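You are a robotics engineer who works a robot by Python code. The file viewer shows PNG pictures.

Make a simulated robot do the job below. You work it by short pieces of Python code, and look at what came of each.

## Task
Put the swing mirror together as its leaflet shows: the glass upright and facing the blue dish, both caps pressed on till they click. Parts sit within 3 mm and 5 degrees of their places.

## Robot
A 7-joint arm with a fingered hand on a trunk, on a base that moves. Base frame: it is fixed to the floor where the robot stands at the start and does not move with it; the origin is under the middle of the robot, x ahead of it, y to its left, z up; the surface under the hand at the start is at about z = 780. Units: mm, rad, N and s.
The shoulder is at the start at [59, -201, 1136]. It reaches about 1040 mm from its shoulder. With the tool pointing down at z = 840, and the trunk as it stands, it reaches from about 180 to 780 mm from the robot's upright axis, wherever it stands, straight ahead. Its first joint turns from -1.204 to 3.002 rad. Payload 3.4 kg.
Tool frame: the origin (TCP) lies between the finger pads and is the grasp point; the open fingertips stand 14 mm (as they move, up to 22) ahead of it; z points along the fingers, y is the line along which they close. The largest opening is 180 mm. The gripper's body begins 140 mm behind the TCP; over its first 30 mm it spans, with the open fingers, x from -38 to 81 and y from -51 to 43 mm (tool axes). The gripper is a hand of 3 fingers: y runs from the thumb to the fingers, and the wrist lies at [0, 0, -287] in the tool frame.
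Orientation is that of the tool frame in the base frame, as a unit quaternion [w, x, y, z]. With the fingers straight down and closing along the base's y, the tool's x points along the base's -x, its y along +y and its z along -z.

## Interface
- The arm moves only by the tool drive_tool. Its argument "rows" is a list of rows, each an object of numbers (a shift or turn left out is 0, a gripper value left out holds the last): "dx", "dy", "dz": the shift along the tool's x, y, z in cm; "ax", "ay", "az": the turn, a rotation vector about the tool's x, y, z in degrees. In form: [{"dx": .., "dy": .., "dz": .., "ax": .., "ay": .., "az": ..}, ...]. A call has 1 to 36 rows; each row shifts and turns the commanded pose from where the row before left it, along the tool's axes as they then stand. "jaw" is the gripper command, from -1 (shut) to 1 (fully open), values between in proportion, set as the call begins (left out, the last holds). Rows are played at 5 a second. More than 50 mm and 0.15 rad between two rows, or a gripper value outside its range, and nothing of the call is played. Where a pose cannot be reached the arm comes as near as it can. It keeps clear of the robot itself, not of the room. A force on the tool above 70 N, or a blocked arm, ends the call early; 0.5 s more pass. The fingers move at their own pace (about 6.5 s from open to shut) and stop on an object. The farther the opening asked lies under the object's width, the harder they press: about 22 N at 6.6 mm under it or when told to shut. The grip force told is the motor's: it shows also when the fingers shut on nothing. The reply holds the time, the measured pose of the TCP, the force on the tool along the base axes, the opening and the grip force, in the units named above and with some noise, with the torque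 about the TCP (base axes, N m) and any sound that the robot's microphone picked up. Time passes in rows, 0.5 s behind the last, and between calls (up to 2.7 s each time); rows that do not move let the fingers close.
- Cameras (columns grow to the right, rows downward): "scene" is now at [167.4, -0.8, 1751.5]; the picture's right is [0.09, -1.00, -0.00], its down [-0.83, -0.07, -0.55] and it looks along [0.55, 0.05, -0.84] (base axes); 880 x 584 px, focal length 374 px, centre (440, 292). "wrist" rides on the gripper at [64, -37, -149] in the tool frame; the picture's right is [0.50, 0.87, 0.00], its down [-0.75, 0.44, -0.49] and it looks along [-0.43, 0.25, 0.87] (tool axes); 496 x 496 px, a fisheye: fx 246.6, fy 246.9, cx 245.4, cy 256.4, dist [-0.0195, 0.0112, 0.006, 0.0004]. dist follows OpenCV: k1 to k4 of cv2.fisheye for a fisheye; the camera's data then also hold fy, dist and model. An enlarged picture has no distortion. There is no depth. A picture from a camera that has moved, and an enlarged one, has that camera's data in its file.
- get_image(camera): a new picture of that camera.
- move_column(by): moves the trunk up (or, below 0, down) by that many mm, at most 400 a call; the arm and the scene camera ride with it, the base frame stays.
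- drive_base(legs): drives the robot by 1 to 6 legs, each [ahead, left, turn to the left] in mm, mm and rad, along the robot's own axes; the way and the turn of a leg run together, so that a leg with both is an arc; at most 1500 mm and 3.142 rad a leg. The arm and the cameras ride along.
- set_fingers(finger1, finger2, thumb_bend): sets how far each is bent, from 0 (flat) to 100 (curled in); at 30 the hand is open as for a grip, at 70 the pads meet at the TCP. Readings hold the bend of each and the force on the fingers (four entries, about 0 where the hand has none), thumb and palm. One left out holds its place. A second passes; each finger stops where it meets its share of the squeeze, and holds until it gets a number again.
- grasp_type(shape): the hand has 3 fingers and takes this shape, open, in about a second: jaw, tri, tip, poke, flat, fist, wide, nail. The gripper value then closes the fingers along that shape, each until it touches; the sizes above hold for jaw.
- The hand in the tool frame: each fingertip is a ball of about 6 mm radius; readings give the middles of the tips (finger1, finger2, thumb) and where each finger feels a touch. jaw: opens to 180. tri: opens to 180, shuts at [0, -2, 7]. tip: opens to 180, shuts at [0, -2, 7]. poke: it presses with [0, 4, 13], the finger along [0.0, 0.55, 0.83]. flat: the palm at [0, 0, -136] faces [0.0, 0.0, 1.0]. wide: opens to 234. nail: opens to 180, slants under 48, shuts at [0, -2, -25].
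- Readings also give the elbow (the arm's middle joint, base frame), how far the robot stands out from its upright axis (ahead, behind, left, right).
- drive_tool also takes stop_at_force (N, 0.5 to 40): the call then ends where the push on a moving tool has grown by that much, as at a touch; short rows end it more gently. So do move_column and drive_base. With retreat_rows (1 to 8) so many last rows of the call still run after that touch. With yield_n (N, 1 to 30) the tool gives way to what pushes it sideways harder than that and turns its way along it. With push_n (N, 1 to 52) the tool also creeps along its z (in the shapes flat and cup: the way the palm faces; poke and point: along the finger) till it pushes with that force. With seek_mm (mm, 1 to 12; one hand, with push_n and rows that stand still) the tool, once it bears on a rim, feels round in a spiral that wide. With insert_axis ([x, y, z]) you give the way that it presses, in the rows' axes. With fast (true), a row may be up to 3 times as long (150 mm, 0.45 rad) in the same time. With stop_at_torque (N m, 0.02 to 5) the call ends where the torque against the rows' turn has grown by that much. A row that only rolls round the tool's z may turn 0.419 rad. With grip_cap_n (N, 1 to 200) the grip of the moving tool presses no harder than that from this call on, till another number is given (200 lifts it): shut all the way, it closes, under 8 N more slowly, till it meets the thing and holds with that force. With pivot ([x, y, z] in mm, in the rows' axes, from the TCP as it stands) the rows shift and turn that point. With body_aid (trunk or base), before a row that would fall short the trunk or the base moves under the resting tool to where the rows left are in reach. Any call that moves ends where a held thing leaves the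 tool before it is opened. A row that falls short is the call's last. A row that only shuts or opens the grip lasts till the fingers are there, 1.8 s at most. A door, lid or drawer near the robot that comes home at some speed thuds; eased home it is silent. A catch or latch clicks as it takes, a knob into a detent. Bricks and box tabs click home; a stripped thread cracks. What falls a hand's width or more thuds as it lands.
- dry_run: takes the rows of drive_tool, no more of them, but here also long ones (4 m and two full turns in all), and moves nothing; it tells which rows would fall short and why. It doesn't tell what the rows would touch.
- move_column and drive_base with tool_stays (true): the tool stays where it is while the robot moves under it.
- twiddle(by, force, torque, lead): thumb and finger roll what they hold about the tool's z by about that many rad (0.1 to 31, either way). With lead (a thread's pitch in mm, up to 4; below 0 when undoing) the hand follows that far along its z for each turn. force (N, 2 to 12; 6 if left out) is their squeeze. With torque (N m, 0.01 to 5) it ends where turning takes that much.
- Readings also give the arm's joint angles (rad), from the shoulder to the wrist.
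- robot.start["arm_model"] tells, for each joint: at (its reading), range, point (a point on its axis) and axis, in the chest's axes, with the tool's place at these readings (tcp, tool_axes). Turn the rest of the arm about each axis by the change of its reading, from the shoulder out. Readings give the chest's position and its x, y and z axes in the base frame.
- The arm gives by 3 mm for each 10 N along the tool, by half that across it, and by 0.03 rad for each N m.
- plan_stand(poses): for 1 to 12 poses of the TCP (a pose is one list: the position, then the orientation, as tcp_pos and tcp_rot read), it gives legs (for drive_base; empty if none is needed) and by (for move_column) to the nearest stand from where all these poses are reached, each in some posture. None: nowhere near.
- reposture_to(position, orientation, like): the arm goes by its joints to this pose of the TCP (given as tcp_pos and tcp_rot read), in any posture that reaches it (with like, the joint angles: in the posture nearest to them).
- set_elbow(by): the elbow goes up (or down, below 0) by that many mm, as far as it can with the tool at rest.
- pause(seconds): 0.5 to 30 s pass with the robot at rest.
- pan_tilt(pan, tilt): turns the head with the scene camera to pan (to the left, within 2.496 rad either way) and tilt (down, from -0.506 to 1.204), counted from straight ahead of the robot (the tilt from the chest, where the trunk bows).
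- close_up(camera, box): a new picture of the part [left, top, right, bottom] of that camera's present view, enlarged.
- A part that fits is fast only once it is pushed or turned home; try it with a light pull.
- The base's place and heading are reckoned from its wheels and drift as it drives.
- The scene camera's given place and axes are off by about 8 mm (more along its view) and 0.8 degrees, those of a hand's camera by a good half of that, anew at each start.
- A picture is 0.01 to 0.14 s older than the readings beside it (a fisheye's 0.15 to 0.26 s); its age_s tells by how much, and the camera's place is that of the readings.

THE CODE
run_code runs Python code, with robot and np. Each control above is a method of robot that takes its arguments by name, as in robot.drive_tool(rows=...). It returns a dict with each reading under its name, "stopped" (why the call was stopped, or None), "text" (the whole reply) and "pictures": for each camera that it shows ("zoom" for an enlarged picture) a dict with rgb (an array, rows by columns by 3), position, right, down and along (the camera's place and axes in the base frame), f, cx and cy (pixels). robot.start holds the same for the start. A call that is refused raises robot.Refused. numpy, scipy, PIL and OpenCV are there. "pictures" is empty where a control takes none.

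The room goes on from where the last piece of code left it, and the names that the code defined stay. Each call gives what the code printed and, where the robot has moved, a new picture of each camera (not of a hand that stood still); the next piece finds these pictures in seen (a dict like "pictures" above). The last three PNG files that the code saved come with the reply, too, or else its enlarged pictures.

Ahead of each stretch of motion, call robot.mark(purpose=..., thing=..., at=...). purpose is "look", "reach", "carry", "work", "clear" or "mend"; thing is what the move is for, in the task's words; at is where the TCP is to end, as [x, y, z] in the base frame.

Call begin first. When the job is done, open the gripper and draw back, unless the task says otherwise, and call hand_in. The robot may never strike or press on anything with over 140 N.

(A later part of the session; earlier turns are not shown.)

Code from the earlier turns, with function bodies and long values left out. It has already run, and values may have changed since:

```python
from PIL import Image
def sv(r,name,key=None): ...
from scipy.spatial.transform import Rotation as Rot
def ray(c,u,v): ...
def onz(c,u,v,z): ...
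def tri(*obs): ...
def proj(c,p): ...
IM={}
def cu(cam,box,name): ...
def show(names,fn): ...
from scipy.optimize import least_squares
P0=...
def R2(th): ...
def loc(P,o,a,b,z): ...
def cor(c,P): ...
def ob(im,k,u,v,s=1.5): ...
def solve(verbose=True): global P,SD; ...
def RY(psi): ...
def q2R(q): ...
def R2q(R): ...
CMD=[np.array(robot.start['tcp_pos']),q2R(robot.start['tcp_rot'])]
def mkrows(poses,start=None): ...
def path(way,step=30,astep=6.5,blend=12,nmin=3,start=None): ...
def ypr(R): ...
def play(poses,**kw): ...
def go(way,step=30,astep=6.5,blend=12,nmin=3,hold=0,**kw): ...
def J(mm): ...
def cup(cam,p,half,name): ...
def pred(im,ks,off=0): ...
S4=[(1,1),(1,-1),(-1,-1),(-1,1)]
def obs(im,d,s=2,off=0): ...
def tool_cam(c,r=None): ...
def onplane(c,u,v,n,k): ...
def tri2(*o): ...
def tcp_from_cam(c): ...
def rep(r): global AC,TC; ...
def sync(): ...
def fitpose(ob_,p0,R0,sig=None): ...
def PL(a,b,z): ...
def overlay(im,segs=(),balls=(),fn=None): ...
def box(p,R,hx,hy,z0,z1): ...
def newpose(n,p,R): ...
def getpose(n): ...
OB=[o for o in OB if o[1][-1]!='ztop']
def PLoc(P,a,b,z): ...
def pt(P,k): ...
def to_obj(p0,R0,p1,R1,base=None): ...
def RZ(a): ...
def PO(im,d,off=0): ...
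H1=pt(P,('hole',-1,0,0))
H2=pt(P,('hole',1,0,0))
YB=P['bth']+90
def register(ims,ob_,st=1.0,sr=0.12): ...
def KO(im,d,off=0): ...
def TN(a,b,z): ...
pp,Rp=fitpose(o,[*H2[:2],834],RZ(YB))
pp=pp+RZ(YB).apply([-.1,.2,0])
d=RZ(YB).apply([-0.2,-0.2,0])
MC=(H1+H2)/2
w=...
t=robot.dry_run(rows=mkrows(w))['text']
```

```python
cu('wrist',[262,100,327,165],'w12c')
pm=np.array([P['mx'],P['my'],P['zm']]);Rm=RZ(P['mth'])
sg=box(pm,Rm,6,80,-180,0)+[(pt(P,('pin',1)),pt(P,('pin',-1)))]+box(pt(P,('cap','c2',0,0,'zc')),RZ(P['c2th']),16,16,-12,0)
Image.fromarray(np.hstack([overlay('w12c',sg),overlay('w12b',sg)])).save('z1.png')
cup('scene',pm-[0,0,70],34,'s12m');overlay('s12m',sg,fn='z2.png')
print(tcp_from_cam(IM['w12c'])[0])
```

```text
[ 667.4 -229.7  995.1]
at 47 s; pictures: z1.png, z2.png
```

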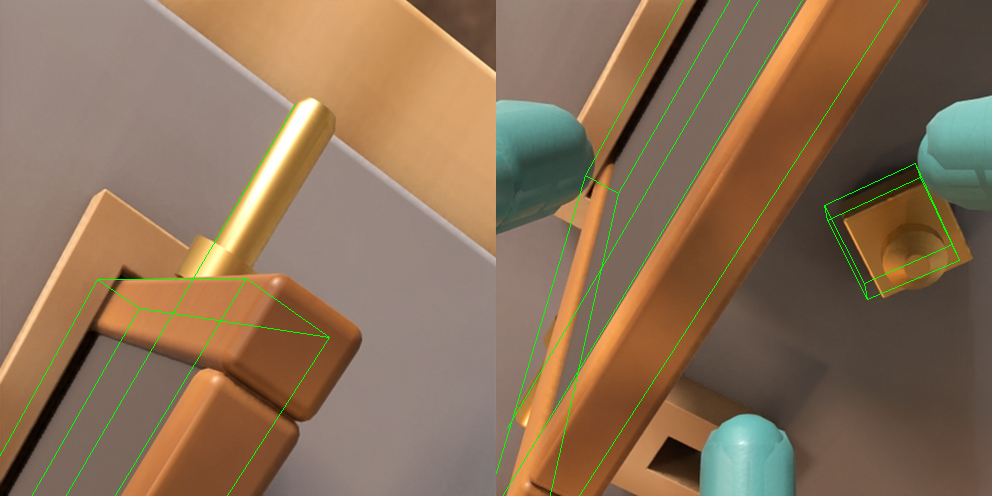

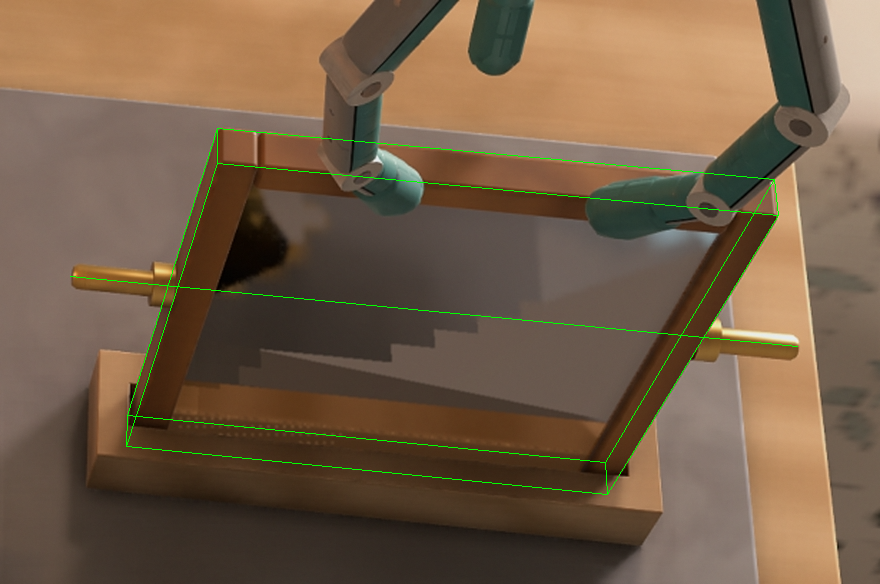

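```python
TC=np.array([64.0,-37.0,-149.2]);ca=0.871;sa=np.sqrt(1-ca*ca);e=np.array([-np.sqrt(3)/2,.5,0])
AC=np.array([[.5,np.sqrt(3)/2,0],ca*e+[0,0,-sa],sa*e+[0,0,ca]]).T
for c in IM.values():
    if 'raw' in c: c.update({k:v.copy() for k,v in c['raw'].items()})
OB=[o for o in OB if o[1][0]!='abs']
p1,Rr=tcp_from_cam(IM['f3'])
for n,t,uv in(('f3',[0,-33.6,7.3],(360,258)),('f4',[29.1,16.8,7.3],(82,266)),('f5',[-29.1,16.8,7.3],(252,92))): ob(n,('abs',*(p1+Rr.apply(t))),*uv,4)
obs('w4c',{('hole',1,1,1):(237,401),('hole',1,1,-1):(245,290),('hole',1,-1,-1):(320,334),('hole',1,-1,1):(307,439),('base',1,-1,'zb'):(130,93)},1.5);obs('w4d',{('pock',1,1,'zb'):(564,262),('pock',1,-1,'zb'):(595,124),('pock',-1,-1,'zb'):(972,318)},1.5,496);obs('w4a',{('hole',-1,1,1):(166,271),('hole',-1,1,-1):(235,159),('hole',-1,-1,-1):(304,200),('base',-1,-1,'zb'):(471,152)},1.5)
obs('w5c',{('hole',1,1,1):(287,428),('hole',1,1,-1):(297,327),('hole',1,-1,-1):(364,367),('hole',1,-1,1):(350,465),('base',1,-1,'zb'):(201,149)},1.5);obs('w5d',{('pock',1,1,'zb'):(592,275),('pock',1,-1,'zb'):(624,143),('pock',-1,-1,'zb'):(983,337)},1.5,496);obs('w5a',{('hole',-1,1,1):(183,305),('hole',-1,1,-1):(255,196),('hole',-1,-1,-1):(324,238),('base',-1,-1,'zb'):(494,191)},1.5)
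obs('w7a',{('hold','pL',1,-1,'zh'):(100,377),('hold','pL',-1,-1,'zh'):(240,133),('hold','pL',-1,1,'zh'):(441,254)});obs('w7b',{('post','pL',1,1,'zu'):(727,391),('post','pL',1,-1,'zu'):(535,312),('post','pL',-1,-1,'zu'):(648,160),('post','pL',-1,1,'zu'):(854,256)},2,496)
obs('w9a',{('hole',1,1,1):(204,299),('hole',1,1,-1):(269,186),('hole',1,-1,-1):(339,226),('base',1,-1,'zb'):(229,9)},1.5);obs('w9b',{('pock',-1,1,'zb'):(984,185)},2,496)
obs('w12b',{('cap','c2',1,1,'zc'):(843,218),('cap','c2',-1,1,'zc'):(883,298),('cap','c2',-1,-1,'zc'):(973,258)},2,496)
obs('w12a',{('cap','c1',0,0,'zk'):(460,414),('hold','pL',1,1,'zh'):(121,435),('hold','pL',-1,1,'zh'):(172,459)},1.5)
obs('w12b',{('cap','c2',0,0,'zk'):(917,267)},2,496)
obs('w12c',{('pin',-1):(318,104),('mir',1,-1,'zm'):(281,272),('mir',-1,-1,'zm'):(366,332)},4)
obs('s12m',{('pin',-1):(799,348),('pin',1):(71,276)},3)
STOPS={}
def sid(c):
    key=(c['cam'],)+tuple(np.round(c.get('raw',c)['position'],1))
    if key not in STOPS:
        STOPS[key]=f'S{len(STOPS)}_'
        for i in range(3): P0[STOPS[key]+f't{i}']=(0,.7);P0[STOPS[key]+f'r{i}']=(0,.09)
    return STOPS[key]
def cors(n,Q):
    c=IM[n];c=dict(c,**c.get('raw',{}))
    if n in('f3','f4','f5'): return cor(c,Q)
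    s=sid(c);c['position']=c['position']+[Q[s+f't{i}'] for i in range(3)];M=Rot.from_rotvec(np.radians([Q[s+f'r{i}'] for i in range(3)])).as_matrix()
    for k in('right','down','along'): c[k]=M@c[k]
    return cor(c,Q)
def solve(verbose=True):
    global P,SD
    names=sorted(set(o[0] for o in OB))
    for n in names: sid(IM[n])
    ks=list(P0);x0=np.array([P0[k][0] for k in ks],float);s0=np.array([P0[k][1] for k in ks],float)
    def f(x):
        Q=dict(zip(ks,x));C={n:cors(n,Q) for n in names}
        return np.r_[np.concatenate([(proj(C[im],pt(Q,k))-[u,v])/s for im,k,u,v,s in OB]),(x-x0)/s0]
    xs=np.array([P.get(k,P0[k][0]) for k in ks],float)
    r=least_squares(f,xs,x_scale=s0,max_nfev=4);P=dict(zip(ks,r.x));SD=dict(zip(ks,np.sqrt(np.diag(np.linalg.inv(r.jac.T@r.jac)))))
    e=f(r.x)[:2*len(OB)].reshape(-1,2);print('rms',np.sqrt((e**2).mean()))
    for o,ee in zip(OB,e):
        if np.hypot(*ee)>2.5: print('  big',o,ee*o[4])
    print('  '.join(f'{k}={P[k]:.2f}({SD[k]:.1f})' for k in ks if k[0]!='S'))
    for key,s in STOPS.items(): print(key[0],np.array(key[1:]),[round(P[s+a+str(i)],2) for a in 'tr' for i in range(3)])
Pold=dict(P);solve()
```

```text
rms 0.5937896004353869
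  big ('s2p', ('hold', 'pR', -1, 1, 'zh'), 357, 511, 2) [ 4.5 -2.2]
  big ('w1p', ('post', 'pR', -1, 1, 'zu'), 347, 356, 2.5) [-6.3  2.4]
  big ('w1p', ('post', 'pR', -1, -1, 'zu'), 210, 277, 2.5) [2.5 7.3]
  big ('w12a', ('cap', 'c1', 0, 0, 'zk'), 460, 414, 1.5) [1.1 5.2]
zt=778.37(1.1)  zmat=785.56(1.0)  bx=541.44(0.5)  by=262.85(0.6)  bth=-46.73(0.1)  bL=259.72(0.5)  bW=119.67(0.4)  zb=806.95(1.0)  hd=99.99(0.2)  hv=-23.93(0.2)  ha=15.37(0.1)  hb=25.04(0.1)  pv=28.21(0.2)  pa=111.89(0.3)  pb=43.87(0.3)  zpk=798.89(1.3)  pLx=628.76(0.4)  pLy=1.47(0.4)  pLth=-1.80(0.2)  pRx=606.05(0.5)  pRy=-72.92(0.4)  pRth=-1.93(0.2)  pw=23.92(0.1)  pd=23.64(0.1)  zh=807.10(1.0)  zs=922.93(0.9)  ztop=935.00(30.0)  hw=39.73(0.2)  hl=49.71(0.2)  c1x=424.81(0.5)  c1y=-137.98(0.5)  c1th=-31.43(0.4)  c2x=583.51(0.5)  c2y=-180.12(0.5)  c2th=-34.38(0.4)  cs=31.69(0.2)  cs2=31.63(0.2)  zc=798.39(1.0)  zk=818.89(1.1)  mx=670.64(0.6)  my=-229.92(0.6)  mth=-1.74(0.2)  mW=159.89(0.6)  mT=12.07(0.5)  zm=971.78(1.0)  zpin=889.84(1.2)  mP=111.43(0.4)  dx=528.16(0.7)  dy=-318.80(0.7)  dth=-75.42(0.2)  dL=109.59(0.4)  dW=41.79(0.4)  zd=805.46(1.2)  scenet0=-0.35(1.8)  scener0=-0.21(0.1)  scenet1=5.40(2.0)  scener1=-0.04(0.1)  scenet2=-13.89(1.5)  scener2=0.35(0.1)  wristt0=-2.21(0.3)  wristr0=0.31(0.1)  wristt1=-2.10(0.3)  wristr1=-0.74(0.1)  wristt2=3.00(0.9)  wristr2=-0.28(0.1)  Ax=605.98(0.6)  Ay=-71.71(0.5)  Az=808.34(1.0)  Aa=-1.85(0.3)  Ab=0.49(0.2)  Ac=-5.65(0.2)  zq=944.12(0.9)  zu=947.16(0.9)  ch=0.82(0.1)  sw=8.81(0.3)
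wrist [ 546.4 -103.2 1130.2] [np.float64(-0.29), np.float64(-0.09), np.float64(-1.1), np.float64(-0.06), np.float64(0.11), np.float64(0.09)]
scene [ 167.4   -0.8 1751.5] [np.float64(-0.05), np.float64(0.05), np.float64(0.0), np.float64(-0.0), np.float64(-0.0), np.float64(0.01)]
scene [ 168.4   -0.6 1752. ] [np.float64(0.03), np.float64(0.03), np.float64(-0.02), np.float64(0.01), np.float64(-0.0), np.float64(0.01)]
scene [ 168.9    1.3 1751.4] [np.float64(-0.04), np.float64(-0.04), np.float64(0.05), np.float64(-0.01), np.float64(0.01), np.float64(0.0)]
scene [ 169.2    0.7 1751.4] [np.float64(-0.05), np.float64(-0.04), np.float64(0.0), np.float64(0.01), np.float64(0.01), np.float64(-0.03)]
wrist [ 339.7 -224.5 1210.5] [np.float64(-0.54), np.float64(0.21), np.float64(-0.13), np.float64(0.04), np.float64(0.04), np.float64(-0.01)]
wrist [ 702.9 -293.  1144.5] [np.float64(1.16), np.float64(0.46), np.float64(0.58), np.float64(0.09), np.float64(-0.05), np.float64(-0.09)]
wrist [ 543.  -103.4 1020.5] [np.float64(-0.73), np.float64(-0.19), np.float64(0.01), np.float64(-0.04), np.float64(0.04), np.float64(0.02)]
wrist [ 453.3  234.1 1041.9] [np.float64(0.33), np.float64(-0.17), np.float64(-0.21), np.float64(-0.02), np.float64(-0.03), np.float64(-0.05)]
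wrist [ 445.1  240.  1040.3] [np.float64(-0.24), np.float64(-0.35), np.float64(-0.12), np.float64(-0.01), np.float64(0.01), np.float64(-0.02)]
wrist [ 564.8  -34.4 1021.6] [np.float64(-0.19), np.float64(-0.31), np.float64(0.53), np.float64(0.0), np.float64(-0.02), np.float64(-0.0)]
wrist [ 585.4   90.4 1044.7] [np.float64(0.61), np.float64(0.47), np.float64(0.03), np.float64(0.01), np.float64(-0.05), np.float64(0.02)]
at 47 s; pictures: none, as the robot has not moved
```

```python
H1=pt(P,('hole',-1,0,0));H2=pt(P,('hole',1,0,0));YB=P['bth']+90;nB=RZ(YB).apply([1,0,0]);uB=RZ(YB).apply([0,1,0]);MC=(H1+H2)/2;print(H1,H2,MC)
robot.mark(purpose='reach',thing='mirror',at=[667.1,-230,971])
r=go([([667.1,-230.2,971],RY(88.3))],step=9,jaw=J(42))
r=play([tuple(CMD)]*6,jaw=-1)
cu('wrist',[250,70,350,170],'w13a');cu('wrist',[185,190,305,330],'w13b');show(['w13a','w13b'],'z1.png')
cup('scene',pm-[0,0,70],34,'s13');show('s13','z2.png')
```

```text
[455.5 319.3 806.9] [592.5 173.6 806.9] [524.  246.4 806.9]
stopped: None | t 48.7 | tcp [666.1, -228.9, 972.3] cmd [ 667.1 -230.2  971. ] | yaw,tilt [88.38, 0.08, -0.24]
 F [-0.8, 0.6, -0.9] T [0.0, 0.02, -0.01] gap 41.9 grip 0.0 ff [0.0, 0.1, 0.0, 0.0, 0.0, 0.0] 
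 tips [[22.8, 13.2, 6.3], [-24.2, 14.0, 7.0], [0.2, -26.4, 6.9]] 
 q [1.902, 0.686, -1.58, 1.175, -1.48, 1.74, 0.524] elbow [370.2, -421.8, 1200.2] chest [43.5, -6.3, 1139.4]
 > joints allow a turn about the tool's z of: [2.443, -3.491]
stopped: None | t 52.5 | tcp [667.9, -229.6, 971.3] cmd [ 667.1 -230.2  971. ] | yaw,tilt [88.38, 0.16, -0.16]
 F [0.8, -0.1, 0.0] T [-0.04, 0.02, 0.04] gap 16.5 grip 21.7 ff [23.8, 0.0, 0.0, 0.0, 22.5, 0.0] 
 tips [[1.5, 5.2, 5.7], [-6.3, 6.2, 4.0], [0.6, -14.9, 5.2]] 
 q [1.904, 0.686, -1.58, 1.175, -1.48, 1.742, 0.522] elbow [370.4, -421.3, 1203.7] chest [44.0, -6.5, 1139.3]
 > mean force: [0.03, -0.1, 0.0]
 > touch: [[-1.3, 3.3, 5.4], -, [-0.3, -11.6, 5.8]]
 > joints allow a turn about the tool's z of: [2.443, -3.491]
at 53 s; pictures: scene, wrist, z1.png, z2.png
```

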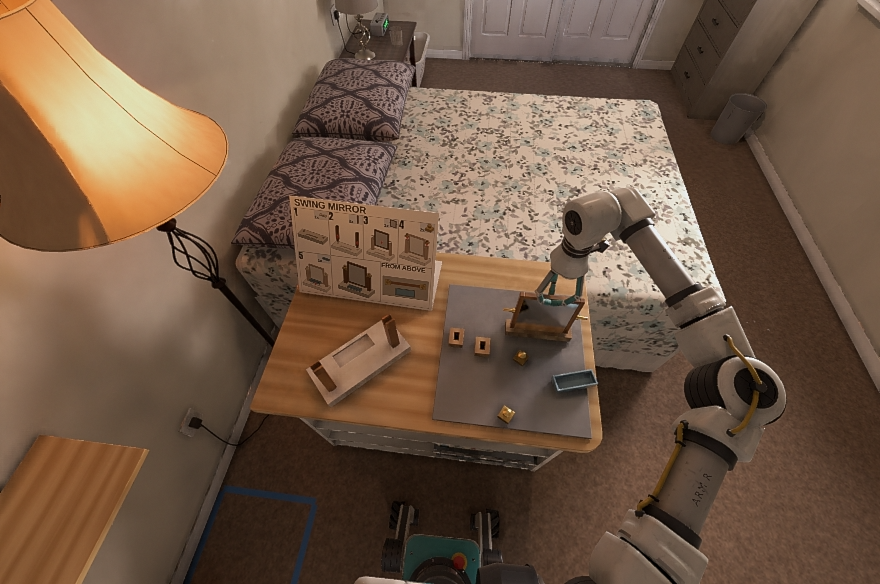

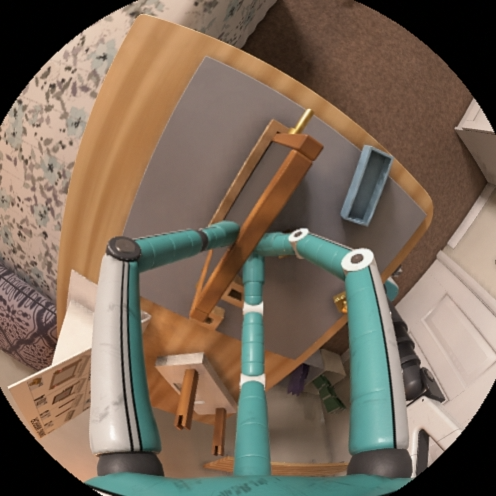

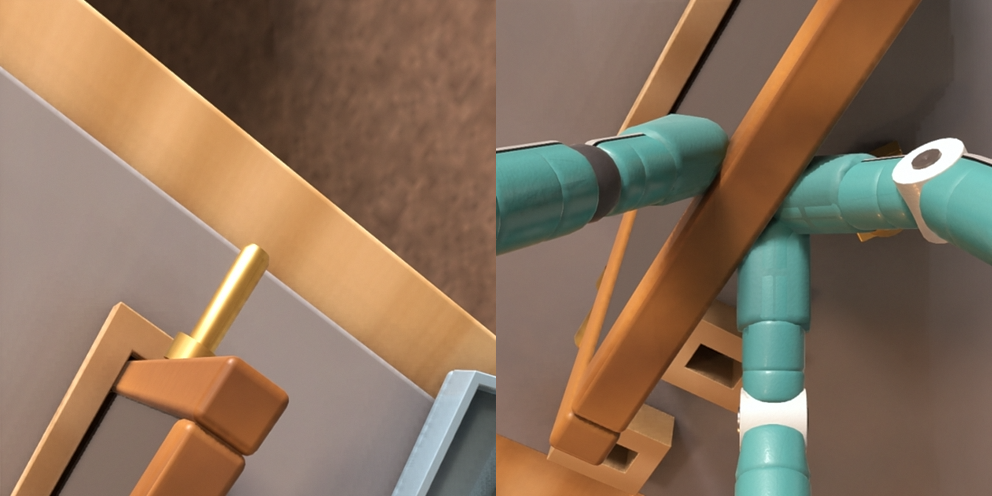

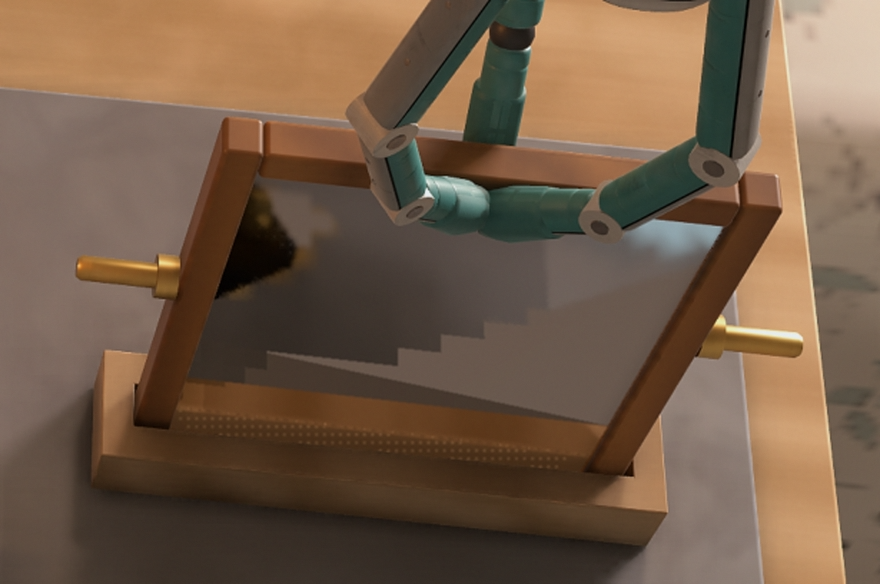

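```python
robot.mark(purpose='carry',thing='mirror',at=[526,249,1008])
r=go([([667.1,-230.2,1045],RY(88.3))],step=11,hold=2)
cu('wrist',[250,70,350,170],'w14a');cu('wrist',[185,190,305,330],'w14b');show(['w14a','w14b'],'z1.png')
cup('scene',pm-[0,0,20],40,'s14');show('s14','z2.png')
```

```text
stopped: None | t 55.2 | tcp [665.7, -228.4, 1046.0] cmd [ 667.1 -230.2 1045. ] | yaw,tilt [88.38, 0.16, -0.16]
 F [0.3, 0.0, -4.3] T [0.0, 0.04, 0.01] gap 16.3 grip 22.0 ff [25.5, 0.0, 0.0, 0.0, 23.8, 0.0] 
 tips [[1.5, 5.2, 5.7], [-6.9, 5.1, 3.3], [-0.5, -15.1, 5.6]] 
 q [2.014, 0.639, -1.581, 1.082, -1.436, 1.845, 0.487] elbow [371.8, -404.1, 1237.2] chest [43.9, -4.7, 1138.0]
 > mean force: [-0.07, -0.07, -3.18]
 > touch: [[-1.2, 3.4, 5.7], -, [0.7, -12.6, 6.4]]
 > joints allow a turn about the tool's z of: [2.443, -3.491]
at 55 s; pictures: scene, wrist, z1.png, z2.png
```

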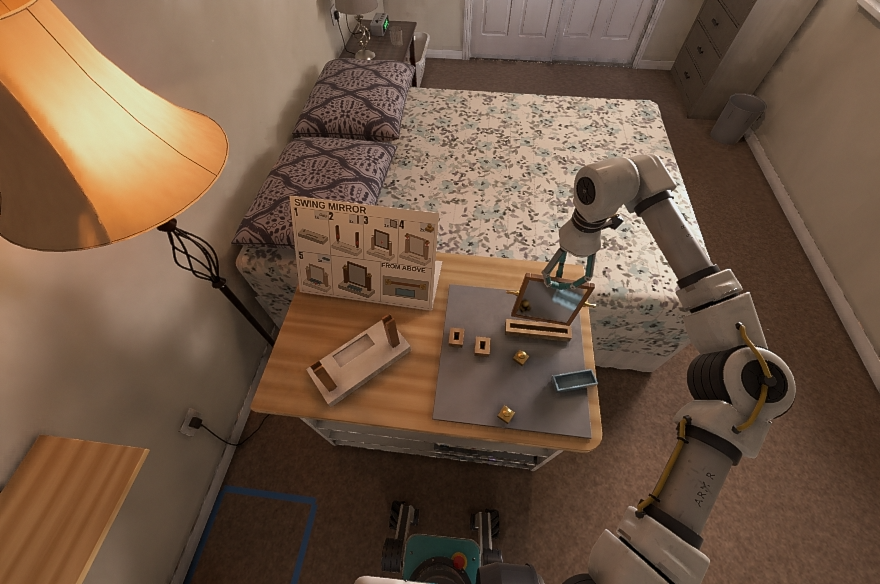

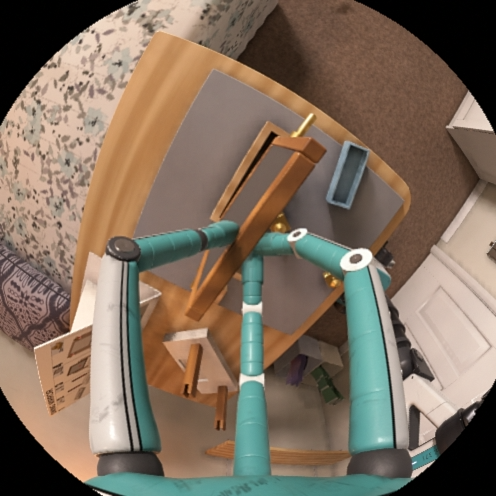

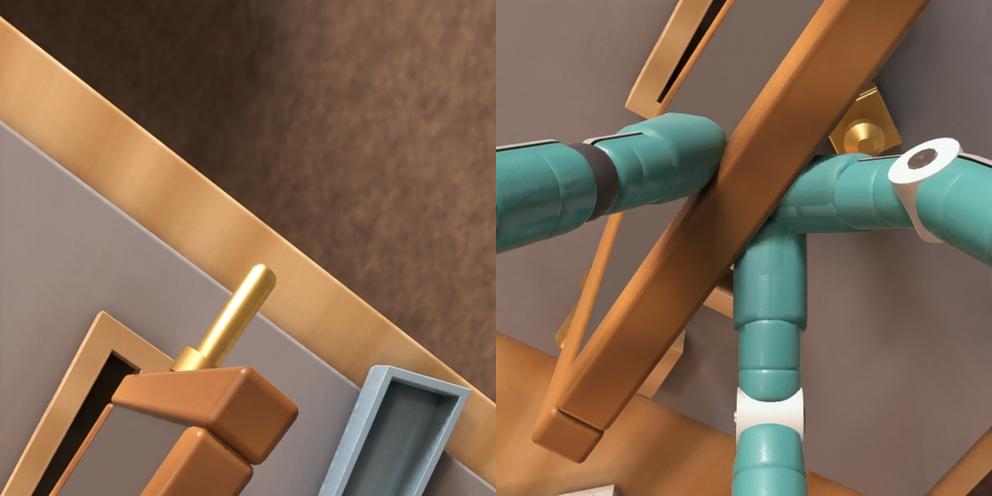

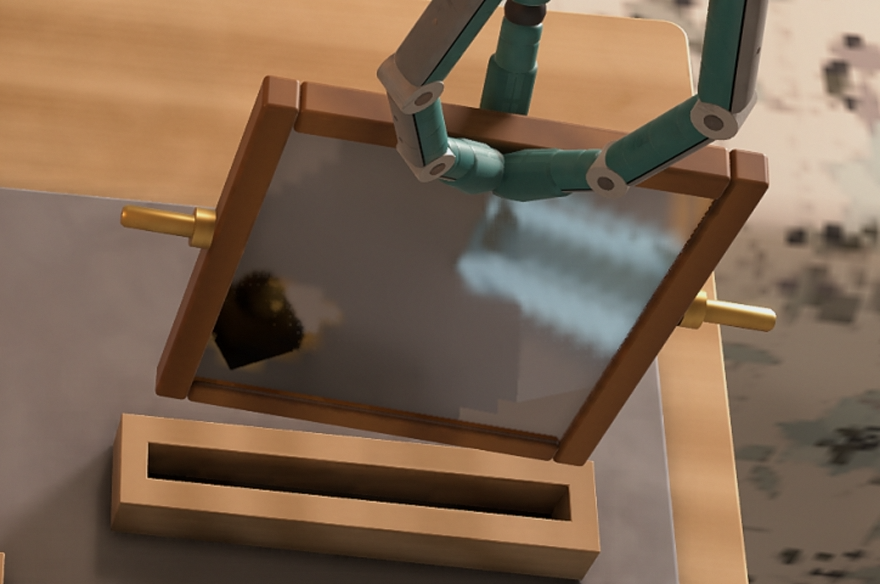

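```python
def MO(im,d,off=0): return [(im,np.array(k,float),(u-off,v)) for k,(u,v) in d.items()]
# mirror frame: origin on the pin axis, -x is the glass side
TOP=P['zm']-P['zpin']
o=MO('s14',{(0,111.5,0):(121,216),(0,-111.5,0):(776,321),(6,80,TOP):(265,73),(-6,80,TOP):(263,106),(6,-80,TOP):(768,153),(-6,-80,TOP):(770,186)})+MO('w14a',{(0,-111.5,0):(267,268),(6,-80,TOP):(246,364),(-6,-80,TOP):(301,409)})+MO('w14b',{(6,80,TOP):(530,440),(-6,80,TOP):(580,466)},496)
pM,RM=fitpose(o,[670,-230,964],RZ(-4))
n=RM.apply([1,0,0])
for uv in[(155,395),(584,466),(190,228),(706,308)]: print(RM.inv().apply(onplane(cor(IM['s14'],P),*uv,n,n@pM-6)-pM),RM.inv().apply(onplane(cor(IM['s14'],P),*uv,n,n@pM)-pM))
YM=YB+180
w=[to_obj(pM,RM,[585,-110,966],RZ(75)),to_obj(pM,RM,[490,30,966],RZ(165)),to_obj(pM,RM,[*(MC-nB*95)[:2],966],RZ(YM)),to_obj(pM,RM,[*(MC-nB*40)[:2],964],RZ(YM))]
ps=path(w,step=24,astep=7.2,blend=14);print(len(ps));print(robot.dry_run(rows=mkrows(w))['text'])
```

```text
res [0.9, 0.7, 1.8, 0.2, -1.6, 3.6, -1.6, 0.4, 2.3, 1.8, 2.1, -0.3, -2.0, 1.1, 2.3, 0.5, -1.5, -2.1, -0.8, 3.4, -4.6, -0.6]
pose [ 672.2 -227.6  965.2] zyx [-5.32, 0.56, 1.46] axis [0.0098, -0.0255, 0.9996]
[  -6.    81.2 -104.2] [  -0.    79.9 -114.1]
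[  -6.   -78.2 -104.5] [  -0.   -81.2 -114.4]
[-6.  89.   8.3] [-0.  87.8 -0.4]
[ -6.  -84.1   9.6] [ -0.  -87.2   0.9]
37
every row is in reach
fingertips at the last pose, as now bent (base frame): [[501.0, 230.0, 1037.0], [507.0, 224.0, 1038.0], [487.0, 214.0, 1037.0]]
at 55 s; pictures: scene, wrist
```

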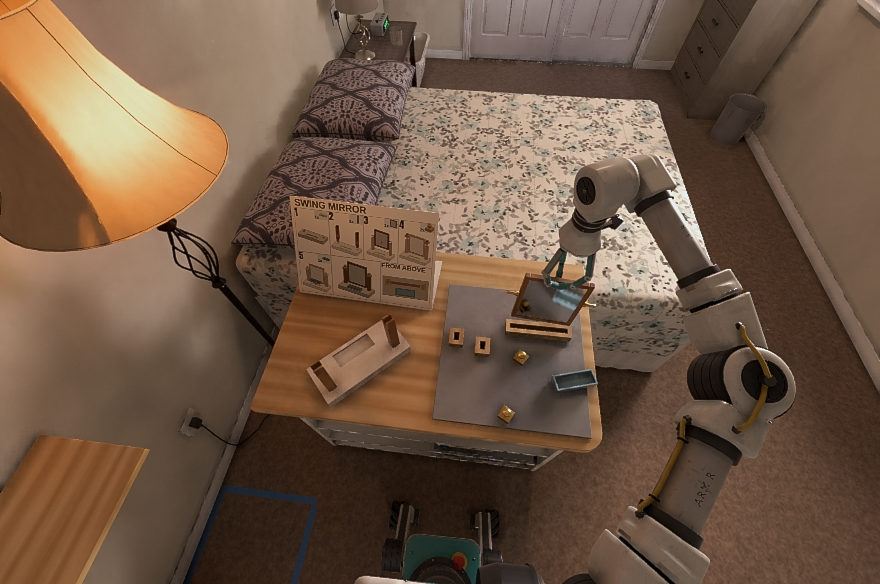

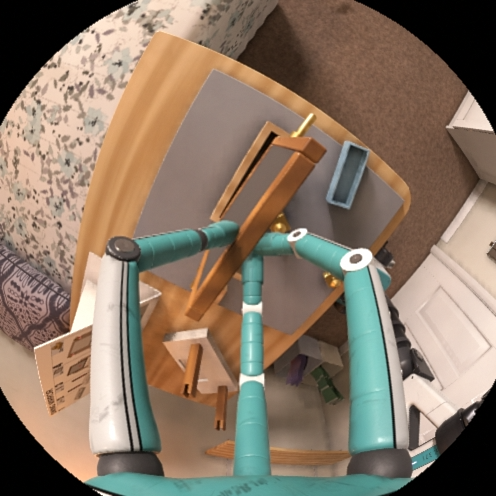

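```python
ps=path(w,step=26,astep=7.6,blend=14);print(len(ps),max(np.linalg.norm([r['ax'],r['ay'],r['az']]) for r in mkrows(ps)))
r=play(ps)
cu('wrist',[250,70,350,170],'w15a');cu('wrist',[150,230,270,340],'w15b');show(['w15a','w15b'],'z1.png')
cup('scene',MC+[-15,-15,130],50,'s15');show('s15','z2.png')
```

```text
35 7.414658739602568
stopped: None | t 63.7 | tcp [499.0, 224.9, 1044.2] cmd [ 498.3  223.8 1043.8] | yaw,tilt [-43.33, 1.36, 0.29]
 F [0.7, -0.2, -3.5] T [0.02, -0.02, 0.01] gap 16.4 grip 22.0 ff [27.4, 0.1, 0.0, 0.1, 25.3, 0.1] 
 tips [[2.0, 3.7, 6.2], [-5.2, 3.7, 3.6], [-0.1, -16.2, 6.1]] 
 q [1.995, -0.152, -1.429, 1.038, -1.344, 1.798, -2.719] elbow [418.6, -109.6, 1245.6] chest [45.0, -0.4, 1136.6]
 > touch: [[-0.6, 2.5, 6.2], -, [-0.2, -13.6, 5.5]]
 > joints allow a turn about the tool's z of: [6.283, -0.175]
at 64 s; pictures: scene, wrist, z1.png, z2.png
```

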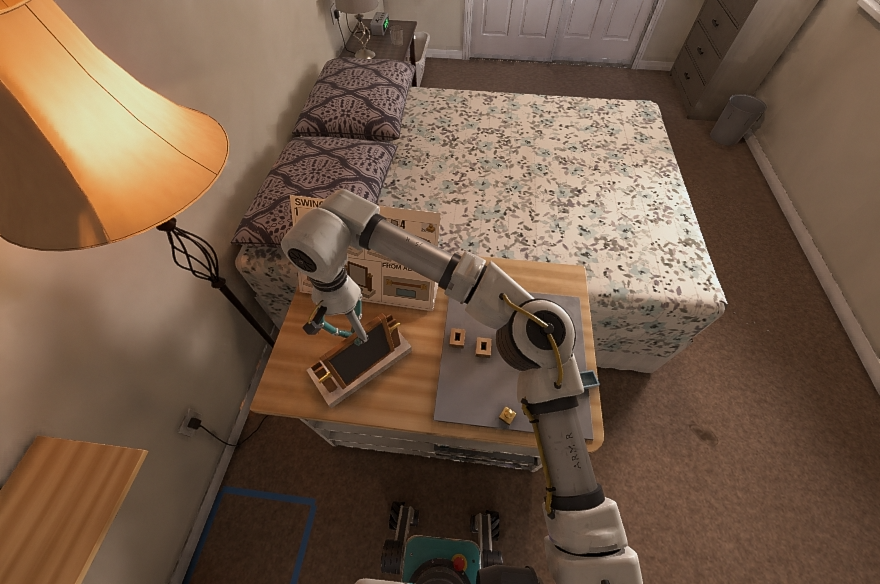

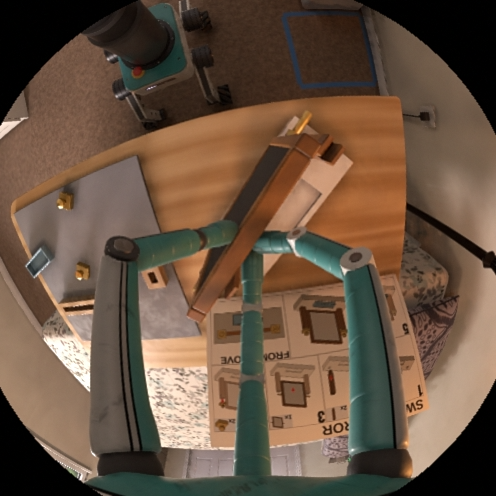

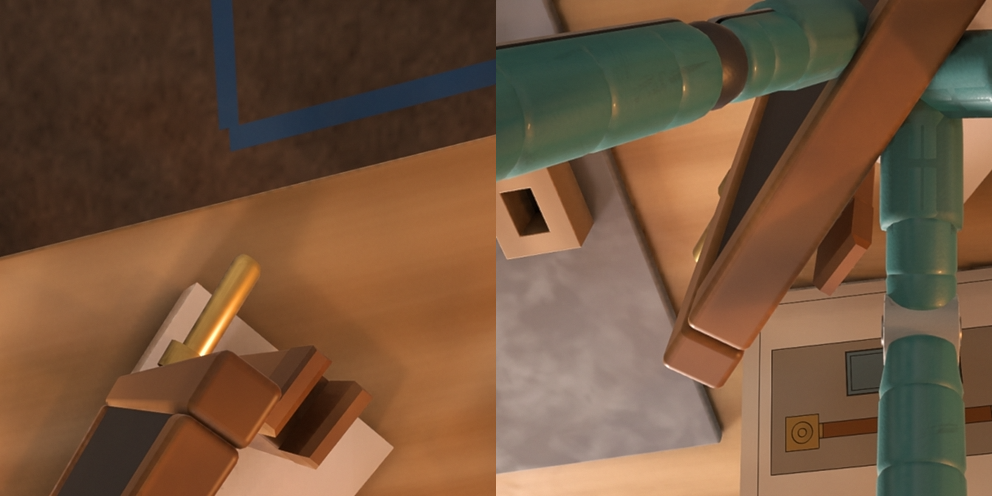

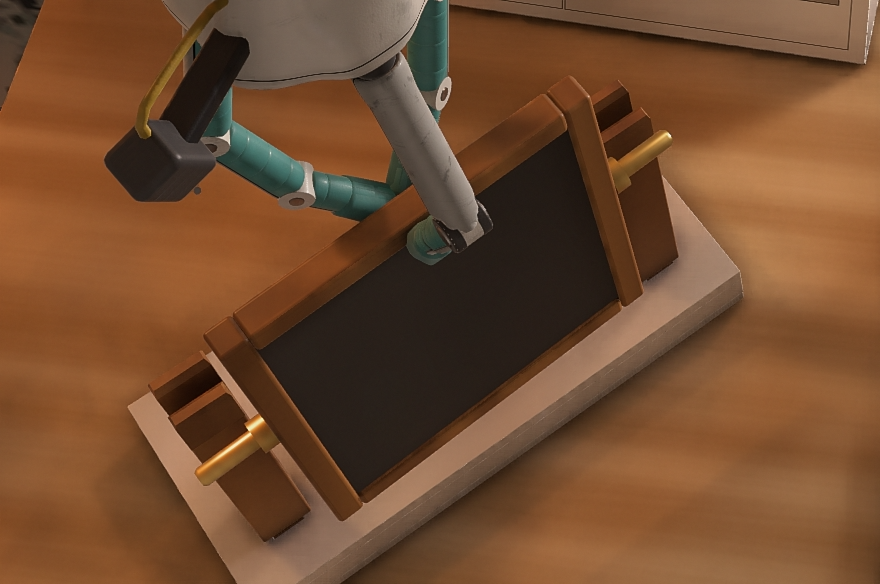

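```python
def PP(H,a,b,z): return H+RZ(YB).apply(PLoc(P,a,b,z))
for im,H,off in(('w15a',H1,0),('s15',H1,0),('s15',H2,0),('w15b',H2,496)): print(im,{(a,b):np.round(proj(cor(IM[im],P),PP(H,a,b,'zu'))+[off,0]).tolist() for a,b in S4})
pred('w15a',[('base',-1,-1,'zb'),('base',-1,1,'zb')]);pred('s15',[('base',1,-1,'zb'),('base',-1,1,'zb')])
cup('scene',H1+[-10,-10,145],16,'s15a');cup('scene',H2+[-10,-10,145],16,'s15b');show('s15a','z1.png');show('s15b','z2.png')
for im,H in(('s15a',H1),('s15b',H2)): print(im,{(a,b):np.round(proj(cor(IM[im],P),PP(H,a,b,'zu'))).tolist() for a,b in S4})
pred('s15a',[('base',-1,1,'zb')])
```

```text
w15a {(1, 1): [379.0, 386.0], (1, -1): [325.0, 455.0], (-1, -1): [270.0, 411.0], (-1, 1): [323.0, 338.0]}
s15 {(1, 1): [148.0, 385.0], (1, -1): [199.0, 352.0], (-1, -1): [226.0, 393.0], (-1, 1): [175.0, 427.0]}
s15 {(1, 1): [574.0, 108.0], (1, -1): [617.0, 79.0], (-1, -1): [647.0, 115.0], (-1, 1): [603.0, 144.0]}
w15b {(1, 1): [871.0, 243.0], (1, -1): [834.0, 290.0], (-1, -1): [775.0, 259.0], (-1, 1): [811.0, 210.0]}
w15a {('base', -1, -1, 'zb'): (201, 275), ('base', -1, 1, 'zb'): (398, 441)}
s15 {('base', 1, -1, 'zb'): (740, 271), ('base', -1, 1, 'zb'): (128, 407)}
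s15a {(1, 1): [293.0, 222.0], (1, -1): [432.0, 132.0], (-1, -1): [506.0, 245.0], (-1, 1): [366.0, 337.0]}
s15b {(1, 1): [290.0, 236.0], (1, -1): [410.0, 158.0], (-1, -1): [490.0, 256.0], (-1, 1): [370.0, 335.0]}
s15a {('base', -1, 1, 'zb'): (237, 281)}
at 64 s; pictures: z1.png, z2.png
```

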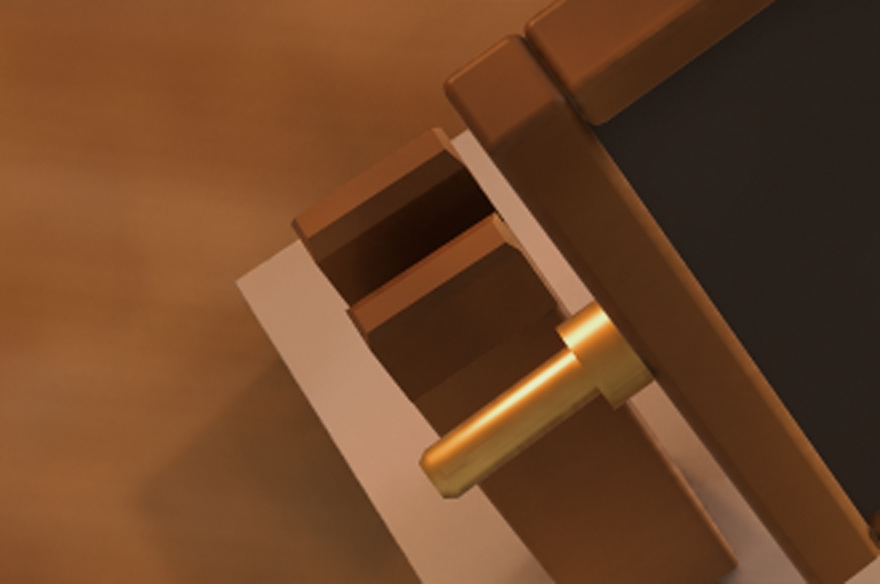

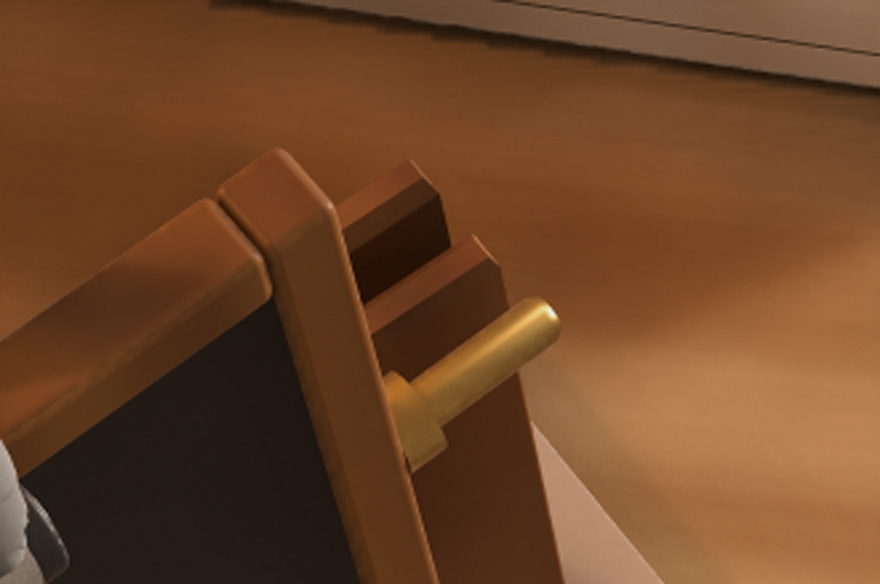

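```python
register(['w15a','w15b'],KO('w15a',{('base',-1,-1,'zb'):(196,283),('base',-1,1,'zb'):(393,448)})+[('w15a',PP(H1,1,1,'zu'),(372,398)),('w15a',PP(H1,1,-1,'zu'),(318,467)),('w15a',PP(H1,-1,1,'zu'),(317,350)),('w15b',PP(H2,1,1,'zu'),(868-496,248)),('w15b',PP(H2,1,-1,'zu'),(830-496,297))])
register(['s15','s15a','s15b'],KO('s15',{('base',1,-1,'zb'):(741,270)})+KO('s15a',{('base',-1,1,'zb'):(235,283)}))
o=MO('s15a',{(0,-111.5,0):(432,481),(-6,-80,TOP):(441,82),(6,-80,TOP):(487,155)})+MO('s15b',{(0,111.5,0):(551,311),(-6,80,TOP):(281,144),(6,80,TOP):(335,203)})+MO('s15',{(6,-80,-104):(341,522),(6,80,-104):(644,294)})+MO('w15a',{(0,-111.5,0):(251,258),(6,-80,TOP):(227,347),(-6,-80,TOP):(285,392)})+MO('w15b',{(6,80,TOP):(661,364),(-6,80,TOP):(719,391)},496)
pM,RM=fitpose(o,[495,220,964],RZ(YM))
def mrep():
    for s,H in((-1,H1),(1,H2)): print('pin-slot (n,u,z over post top)',RZ(YB).inv().apply(pM+RM.apply([0,100*s,0])-H-[0,0,140.1]),'bottom',RZ(YB).inv().apply(pM+RM.apply([0,80*s,-104])-H))
mrep()
for im,uv in(('s15a',(291,223)),('s15a',(433,127)),('s15b',(411,158))):
    q=onz(cor(IM[im],P),*uv,947);print(RZ(YB).inv().apply(q-(H1 if im=='s15a' else H2)))
```

```text
reg [-2.34, 1.35, 0.72, 0.09, 0.04, 0.05] res [0.7, 0.4, 0.0, 0.2, 0.2, -0.7, 0.4, -1.4, -0.3, -0.1, -0.7, 1.7, 0.5, -0.6]
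reg [0.11, 0.08, -0.32, 0.02, 0.01, -0.06] res [-1.2, 1.3, 0.4, -0.4]
res [-2.2, 3.3, -2.4, 5.4, 0.6, -0.3, 0.0, 0.9, 1.7, 0.3, -0.6, -0.2, -0.6, 0.9, 0.1, -2.2, -0.0, 5.2, 1.2, 5.2, -2.9, 0.2, 2.7, 4.5, -2.9, 1.4]
pose [495.1 222.1 961.6] zyx [-134.43, -1.15, 0.05] axis [-0.0201, -0.0008, 0.9998]
pin-slot (n,u,z over post top) [-41.7   2.   13.2] bottom [-39.3 -19.4  49.6]
pin-slot (n,u,z over post top) [-33.7   2.2  16. ] bottom [-32.9  20.8  51.8]
[ 11.1  11.1 140.1]
[ 11.5 -11.9 140.1]
[ 10.7 -11.6 140.1]
at 64 s; pictures: none, as the robot has not moved
```

```python
w=[to_obj(pM,RM,[*(MC-nB*20)[:2],961],RZ(YM)),to_obj(pM,RM,[*MC[:2],958],RZ(YM))]
r=go(w,step=8,blend=4,hold=2)
cu('wrist',[262,95,342,175],'w16a');cu('wrist',[150,230,270,340],'w16b');show(['w16a','w16b'],'z1.png')
cup('scene',H1+[0,0,145],20,'s16a');cup('scene',H2+[0,0,155],22,'s16b');show('s16a','z2.png');show('s16b','z3.png')
for im,H,off in(('w16a',H1,0),('s16a',H1,0),('s16b',H2,0),('w16b',H2,496)): print(im,{(a,b):np.round(proj(cor(IM[im],P),PP(H,a,b,'zu'))+[off,0]).tolist() for a,b in S4})
pred('w16a',[('base',-1,-1,'zb'),('base',-1,1,'zb')])
```

```text
stopped: None | t 66.2 | tcp [528.9, 249.8, 1040.1] cmd [ 528.9  248.  1040.1] | yaw,tilt [-45.55, 2.55, 0.45]
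 F [0.0, -0.3, -3.2] T [0.0, -0.05, 0.0] gap 16.5 grip 22.0 ff [26.5, 0.0, 0.1, 0.0, 24.9, 0.0] 
 tips [[2.0, 3.7, 6.2], [-4.5, 4.5, 4.3], [-0.1, -16.2, 6.1]] 
 q [1.995, -0.253, -1.454, 0.799, -1.354, 1.806, -2.817] elbow [408.0, -74.6, 1241.7] chest [45.1, -0.1, 1136.6]
 > mean force: [0.27, -0.15, -2.89]
 > touch: [[-0.2, 2.1, 5.7], -, [-0.6, -13.7, 6.3]]
 > joints allow a turn about the tool's z of: [5.934, -0.175]
w16a {(1, 1): [306.0, 183.0], (1, -1): [236.0, 293.0], (-1, -1): [148.0, 229.0], (-1, 1): [217.0, 113.0]}
s16a {(1, 1): [352.0, 293.0], (1, -1): [478.0, 210.0], (-1, -1): [545.0, 314.0], (-1, 1): [418.0, 398.0]}
s16b {(1, 1): [367.0, 323.0], (1, -1): [466.0, 259.0], (-1, -1): [533.0, 339.0], (-1, 1): [433.0, 405.0]}
w16b {(1, 1): [780.0, 196.0], (1, -1): [747.0, 249.0], (-1, -1): [683.0, 217.0], (-1, 1): [715.0, 163.0]}
w16a {('base', -1, -1, 'zb'): (92, 87), ('base', -1, 1, 'zb'): (395, 316)}
at 66 s; pictures: scene, wrist, z1.png, z2.png, z3.png
```

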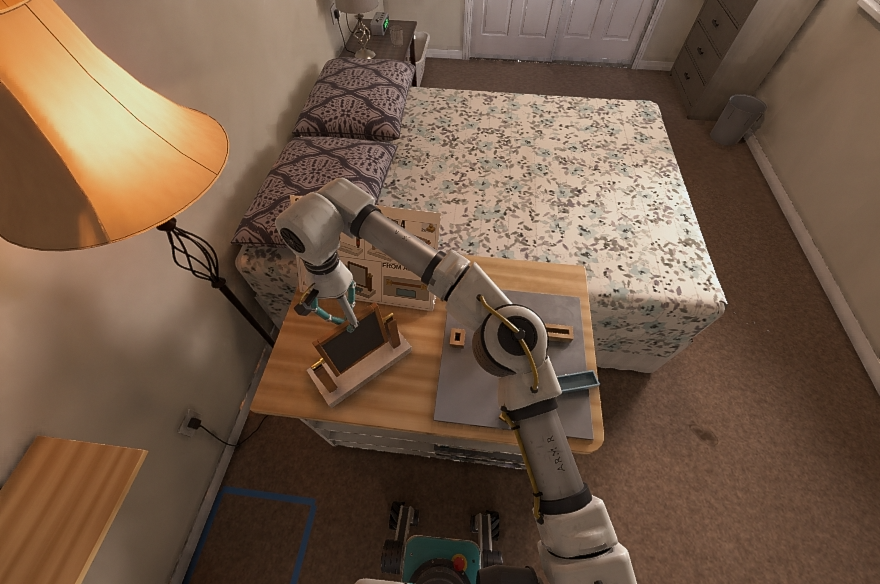

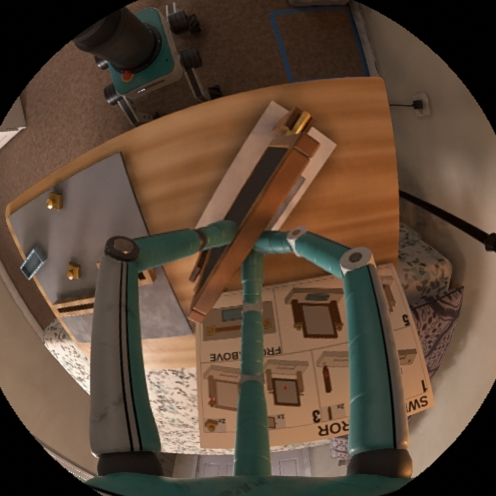

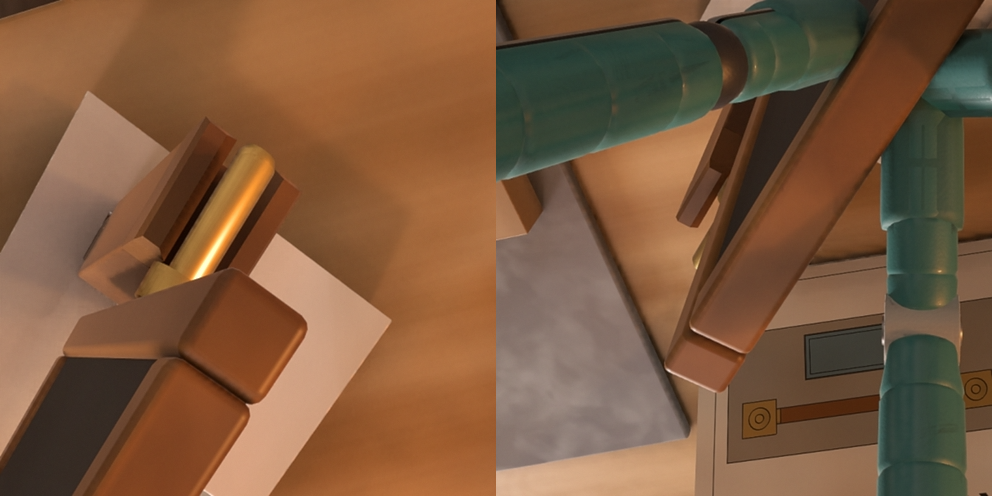

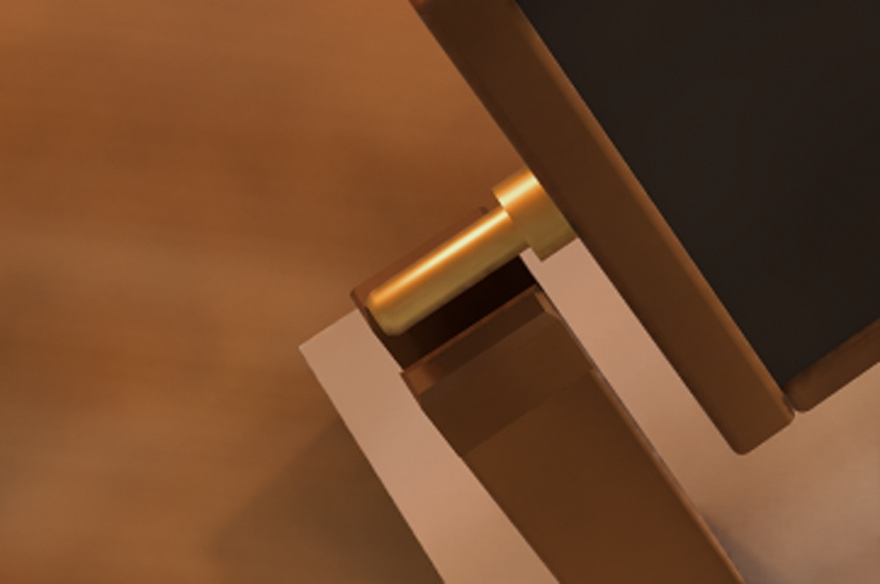

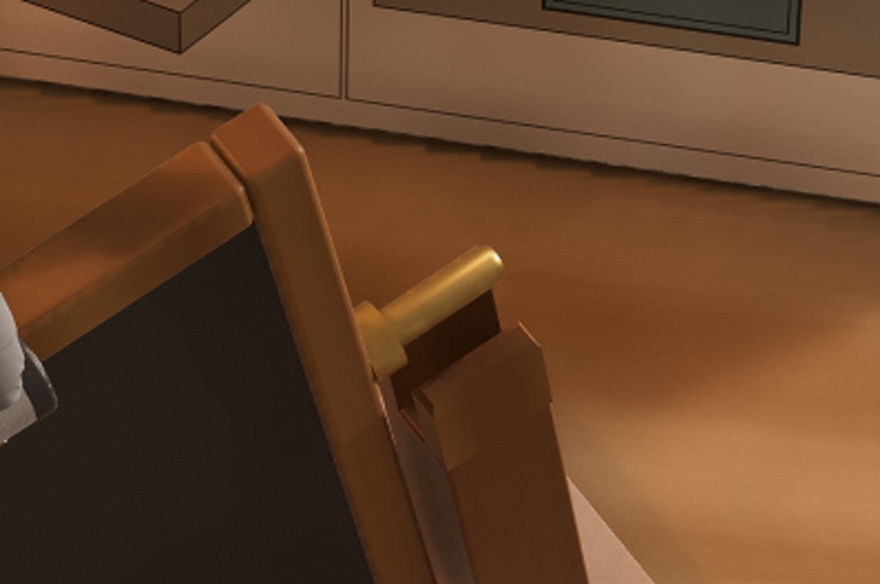

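```python
register(['w16a','w16b'],KO('w16a',{('base',-1,-1,'zb'):(87,91),('base',-1,1,'zb'):(391,321)})+[('w16a',PP(H1,1,1,'zu'),(298,191)),('w16a',PP(H1,-1,1,'zu'),(208,120)),('w16a',PP(H1,-1,-1,'zu'),(141,236)),('w16b',PP(H2,-1,-1,'zu'),(677-496,219)),('w16b',PP(H2,-1,1,'zu'),(709-496,166))])
register(['s16a','s16b'],KO('s16a',{('base',-1,1,'zb'):(298,347)})+[('s16a',PP(H1,1,1,'zu'),(350,294)),('s16b',PP(H2,-1,-1,'zu'),(535,339))])
o=MO('s16a',{(0,-111.5,0):(376,321),(6,-80,-104):(741,459)})+MO('s16b',{(0,111.5,0):(495,257),(-6,80,TOP):(261,99),(6,80,TOP):(305,147)})+MO('w16a',{(0,-111.5,0):(262,151),(6,-80,TOP):(235,263),(-6,-80,TOP):(312,322)})+MO('w16b',{(6,80,TOP):(663,368),(-6,80,TOP):(722,395)},496)
pM,RM=fitpose(o,[524,246,958],RZ(YM));mrep()
```

```text
reg [-0.61, 1.59, 0.04, 0.02, 0.01, 0.08] res [0.5, 0.4, -1.1, -0.0, -0.1, -1.1, 0.5, 0.5, -0.2, -0.5, 0.5, 1.0, 0.4, -0.2]
reg [0.35, 0.4, -0.79, -0.02, -0.01, 0.02] res [0.5, 0.1, 0.6, -0.5, -1.6, 0.6]
res [-2.7, 1.7, -0.8, -0.1, 1.6, -0.3, 0.9, 0.5, -4.0, -0.2, -1.4, 1.3, 1.0, 2.5, -1.5, -1.8, 2.2, 2.7, -3.8, -0.7]
pose [525.1 245.7 957.8] zyx [-136.42, -0.58, -0.87] axis [-0.0101, 0.0153, 0.9998]
pin-slot (n,u,z over post top) [-0.2 -1.3  9. ] bottom [ -0.4 -23.1  45.5]
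pin-slot (n,u,z over post top) [ 0.9 -1.3 12.6] bottom [ 0.5 16.9 48.4]
at 66 s; pictures: none, as the robot has not moved
```

```python
d=uB*1.1-nB*0.3
w=[(CMD[0]+d+[0,0,-2],CMD[1]),(CMD[0]+d+[0,0,-32],CMD[1])]
robot.mark(purpose='carry',thing='mirror',at=w[-1][0].tolist())
r=go(w,step=3.5,blend=0,stop_at_force=5,hold=2)
cu('wrist',[262,95,342,175],'w17a');cu('wrist',[150,230,270,340],'w17b');show(['w17a','w17b'],'z1.png')
cup('scene',H1+[0,0,145],20,'s17a');cup('scene',H2+[0,0,155],22,'s17b');show('s17a','z2.png');show('s17b','z3.png')
```

```text
stopped: None | t 69.6 | tcp [528.3, 249.6, 1007.4] cmd [ 527.9  248.6 1008.1] | yaw,tilt [-45.55, 2.55, 0.45]
 F [0.4, -0.7, -0.5] T [0.04, -0.03, 0.0] gap 16.7 grip 21.7 ff [26.9, 0.0, 0.0, 0.0, 25.3, 0.1] 
 tips [[2.0, 3.7, 6.2], [-4.5, 4.5, 4.3], [-0.1, -16.2, 6.1]] 
 q [1.948, -0.237, -1.473, 0.853, -1.374, 1.766, -2.791] elbow [413.0, -78.8, 1226.7] chest [44.8, -0.4, 1136.6]
 > mean force: [0.26, -0.04, -0.46]
 > touch: [[-1.0, 1.8, 5.5], -, [-0.3, -14.3, 5.4]]
 > joints allow a turn about the tool's z of: [5.934, -0.175]
at 70 s; pictures: scene, wrist, z1.png, z2.png, z3.png
```

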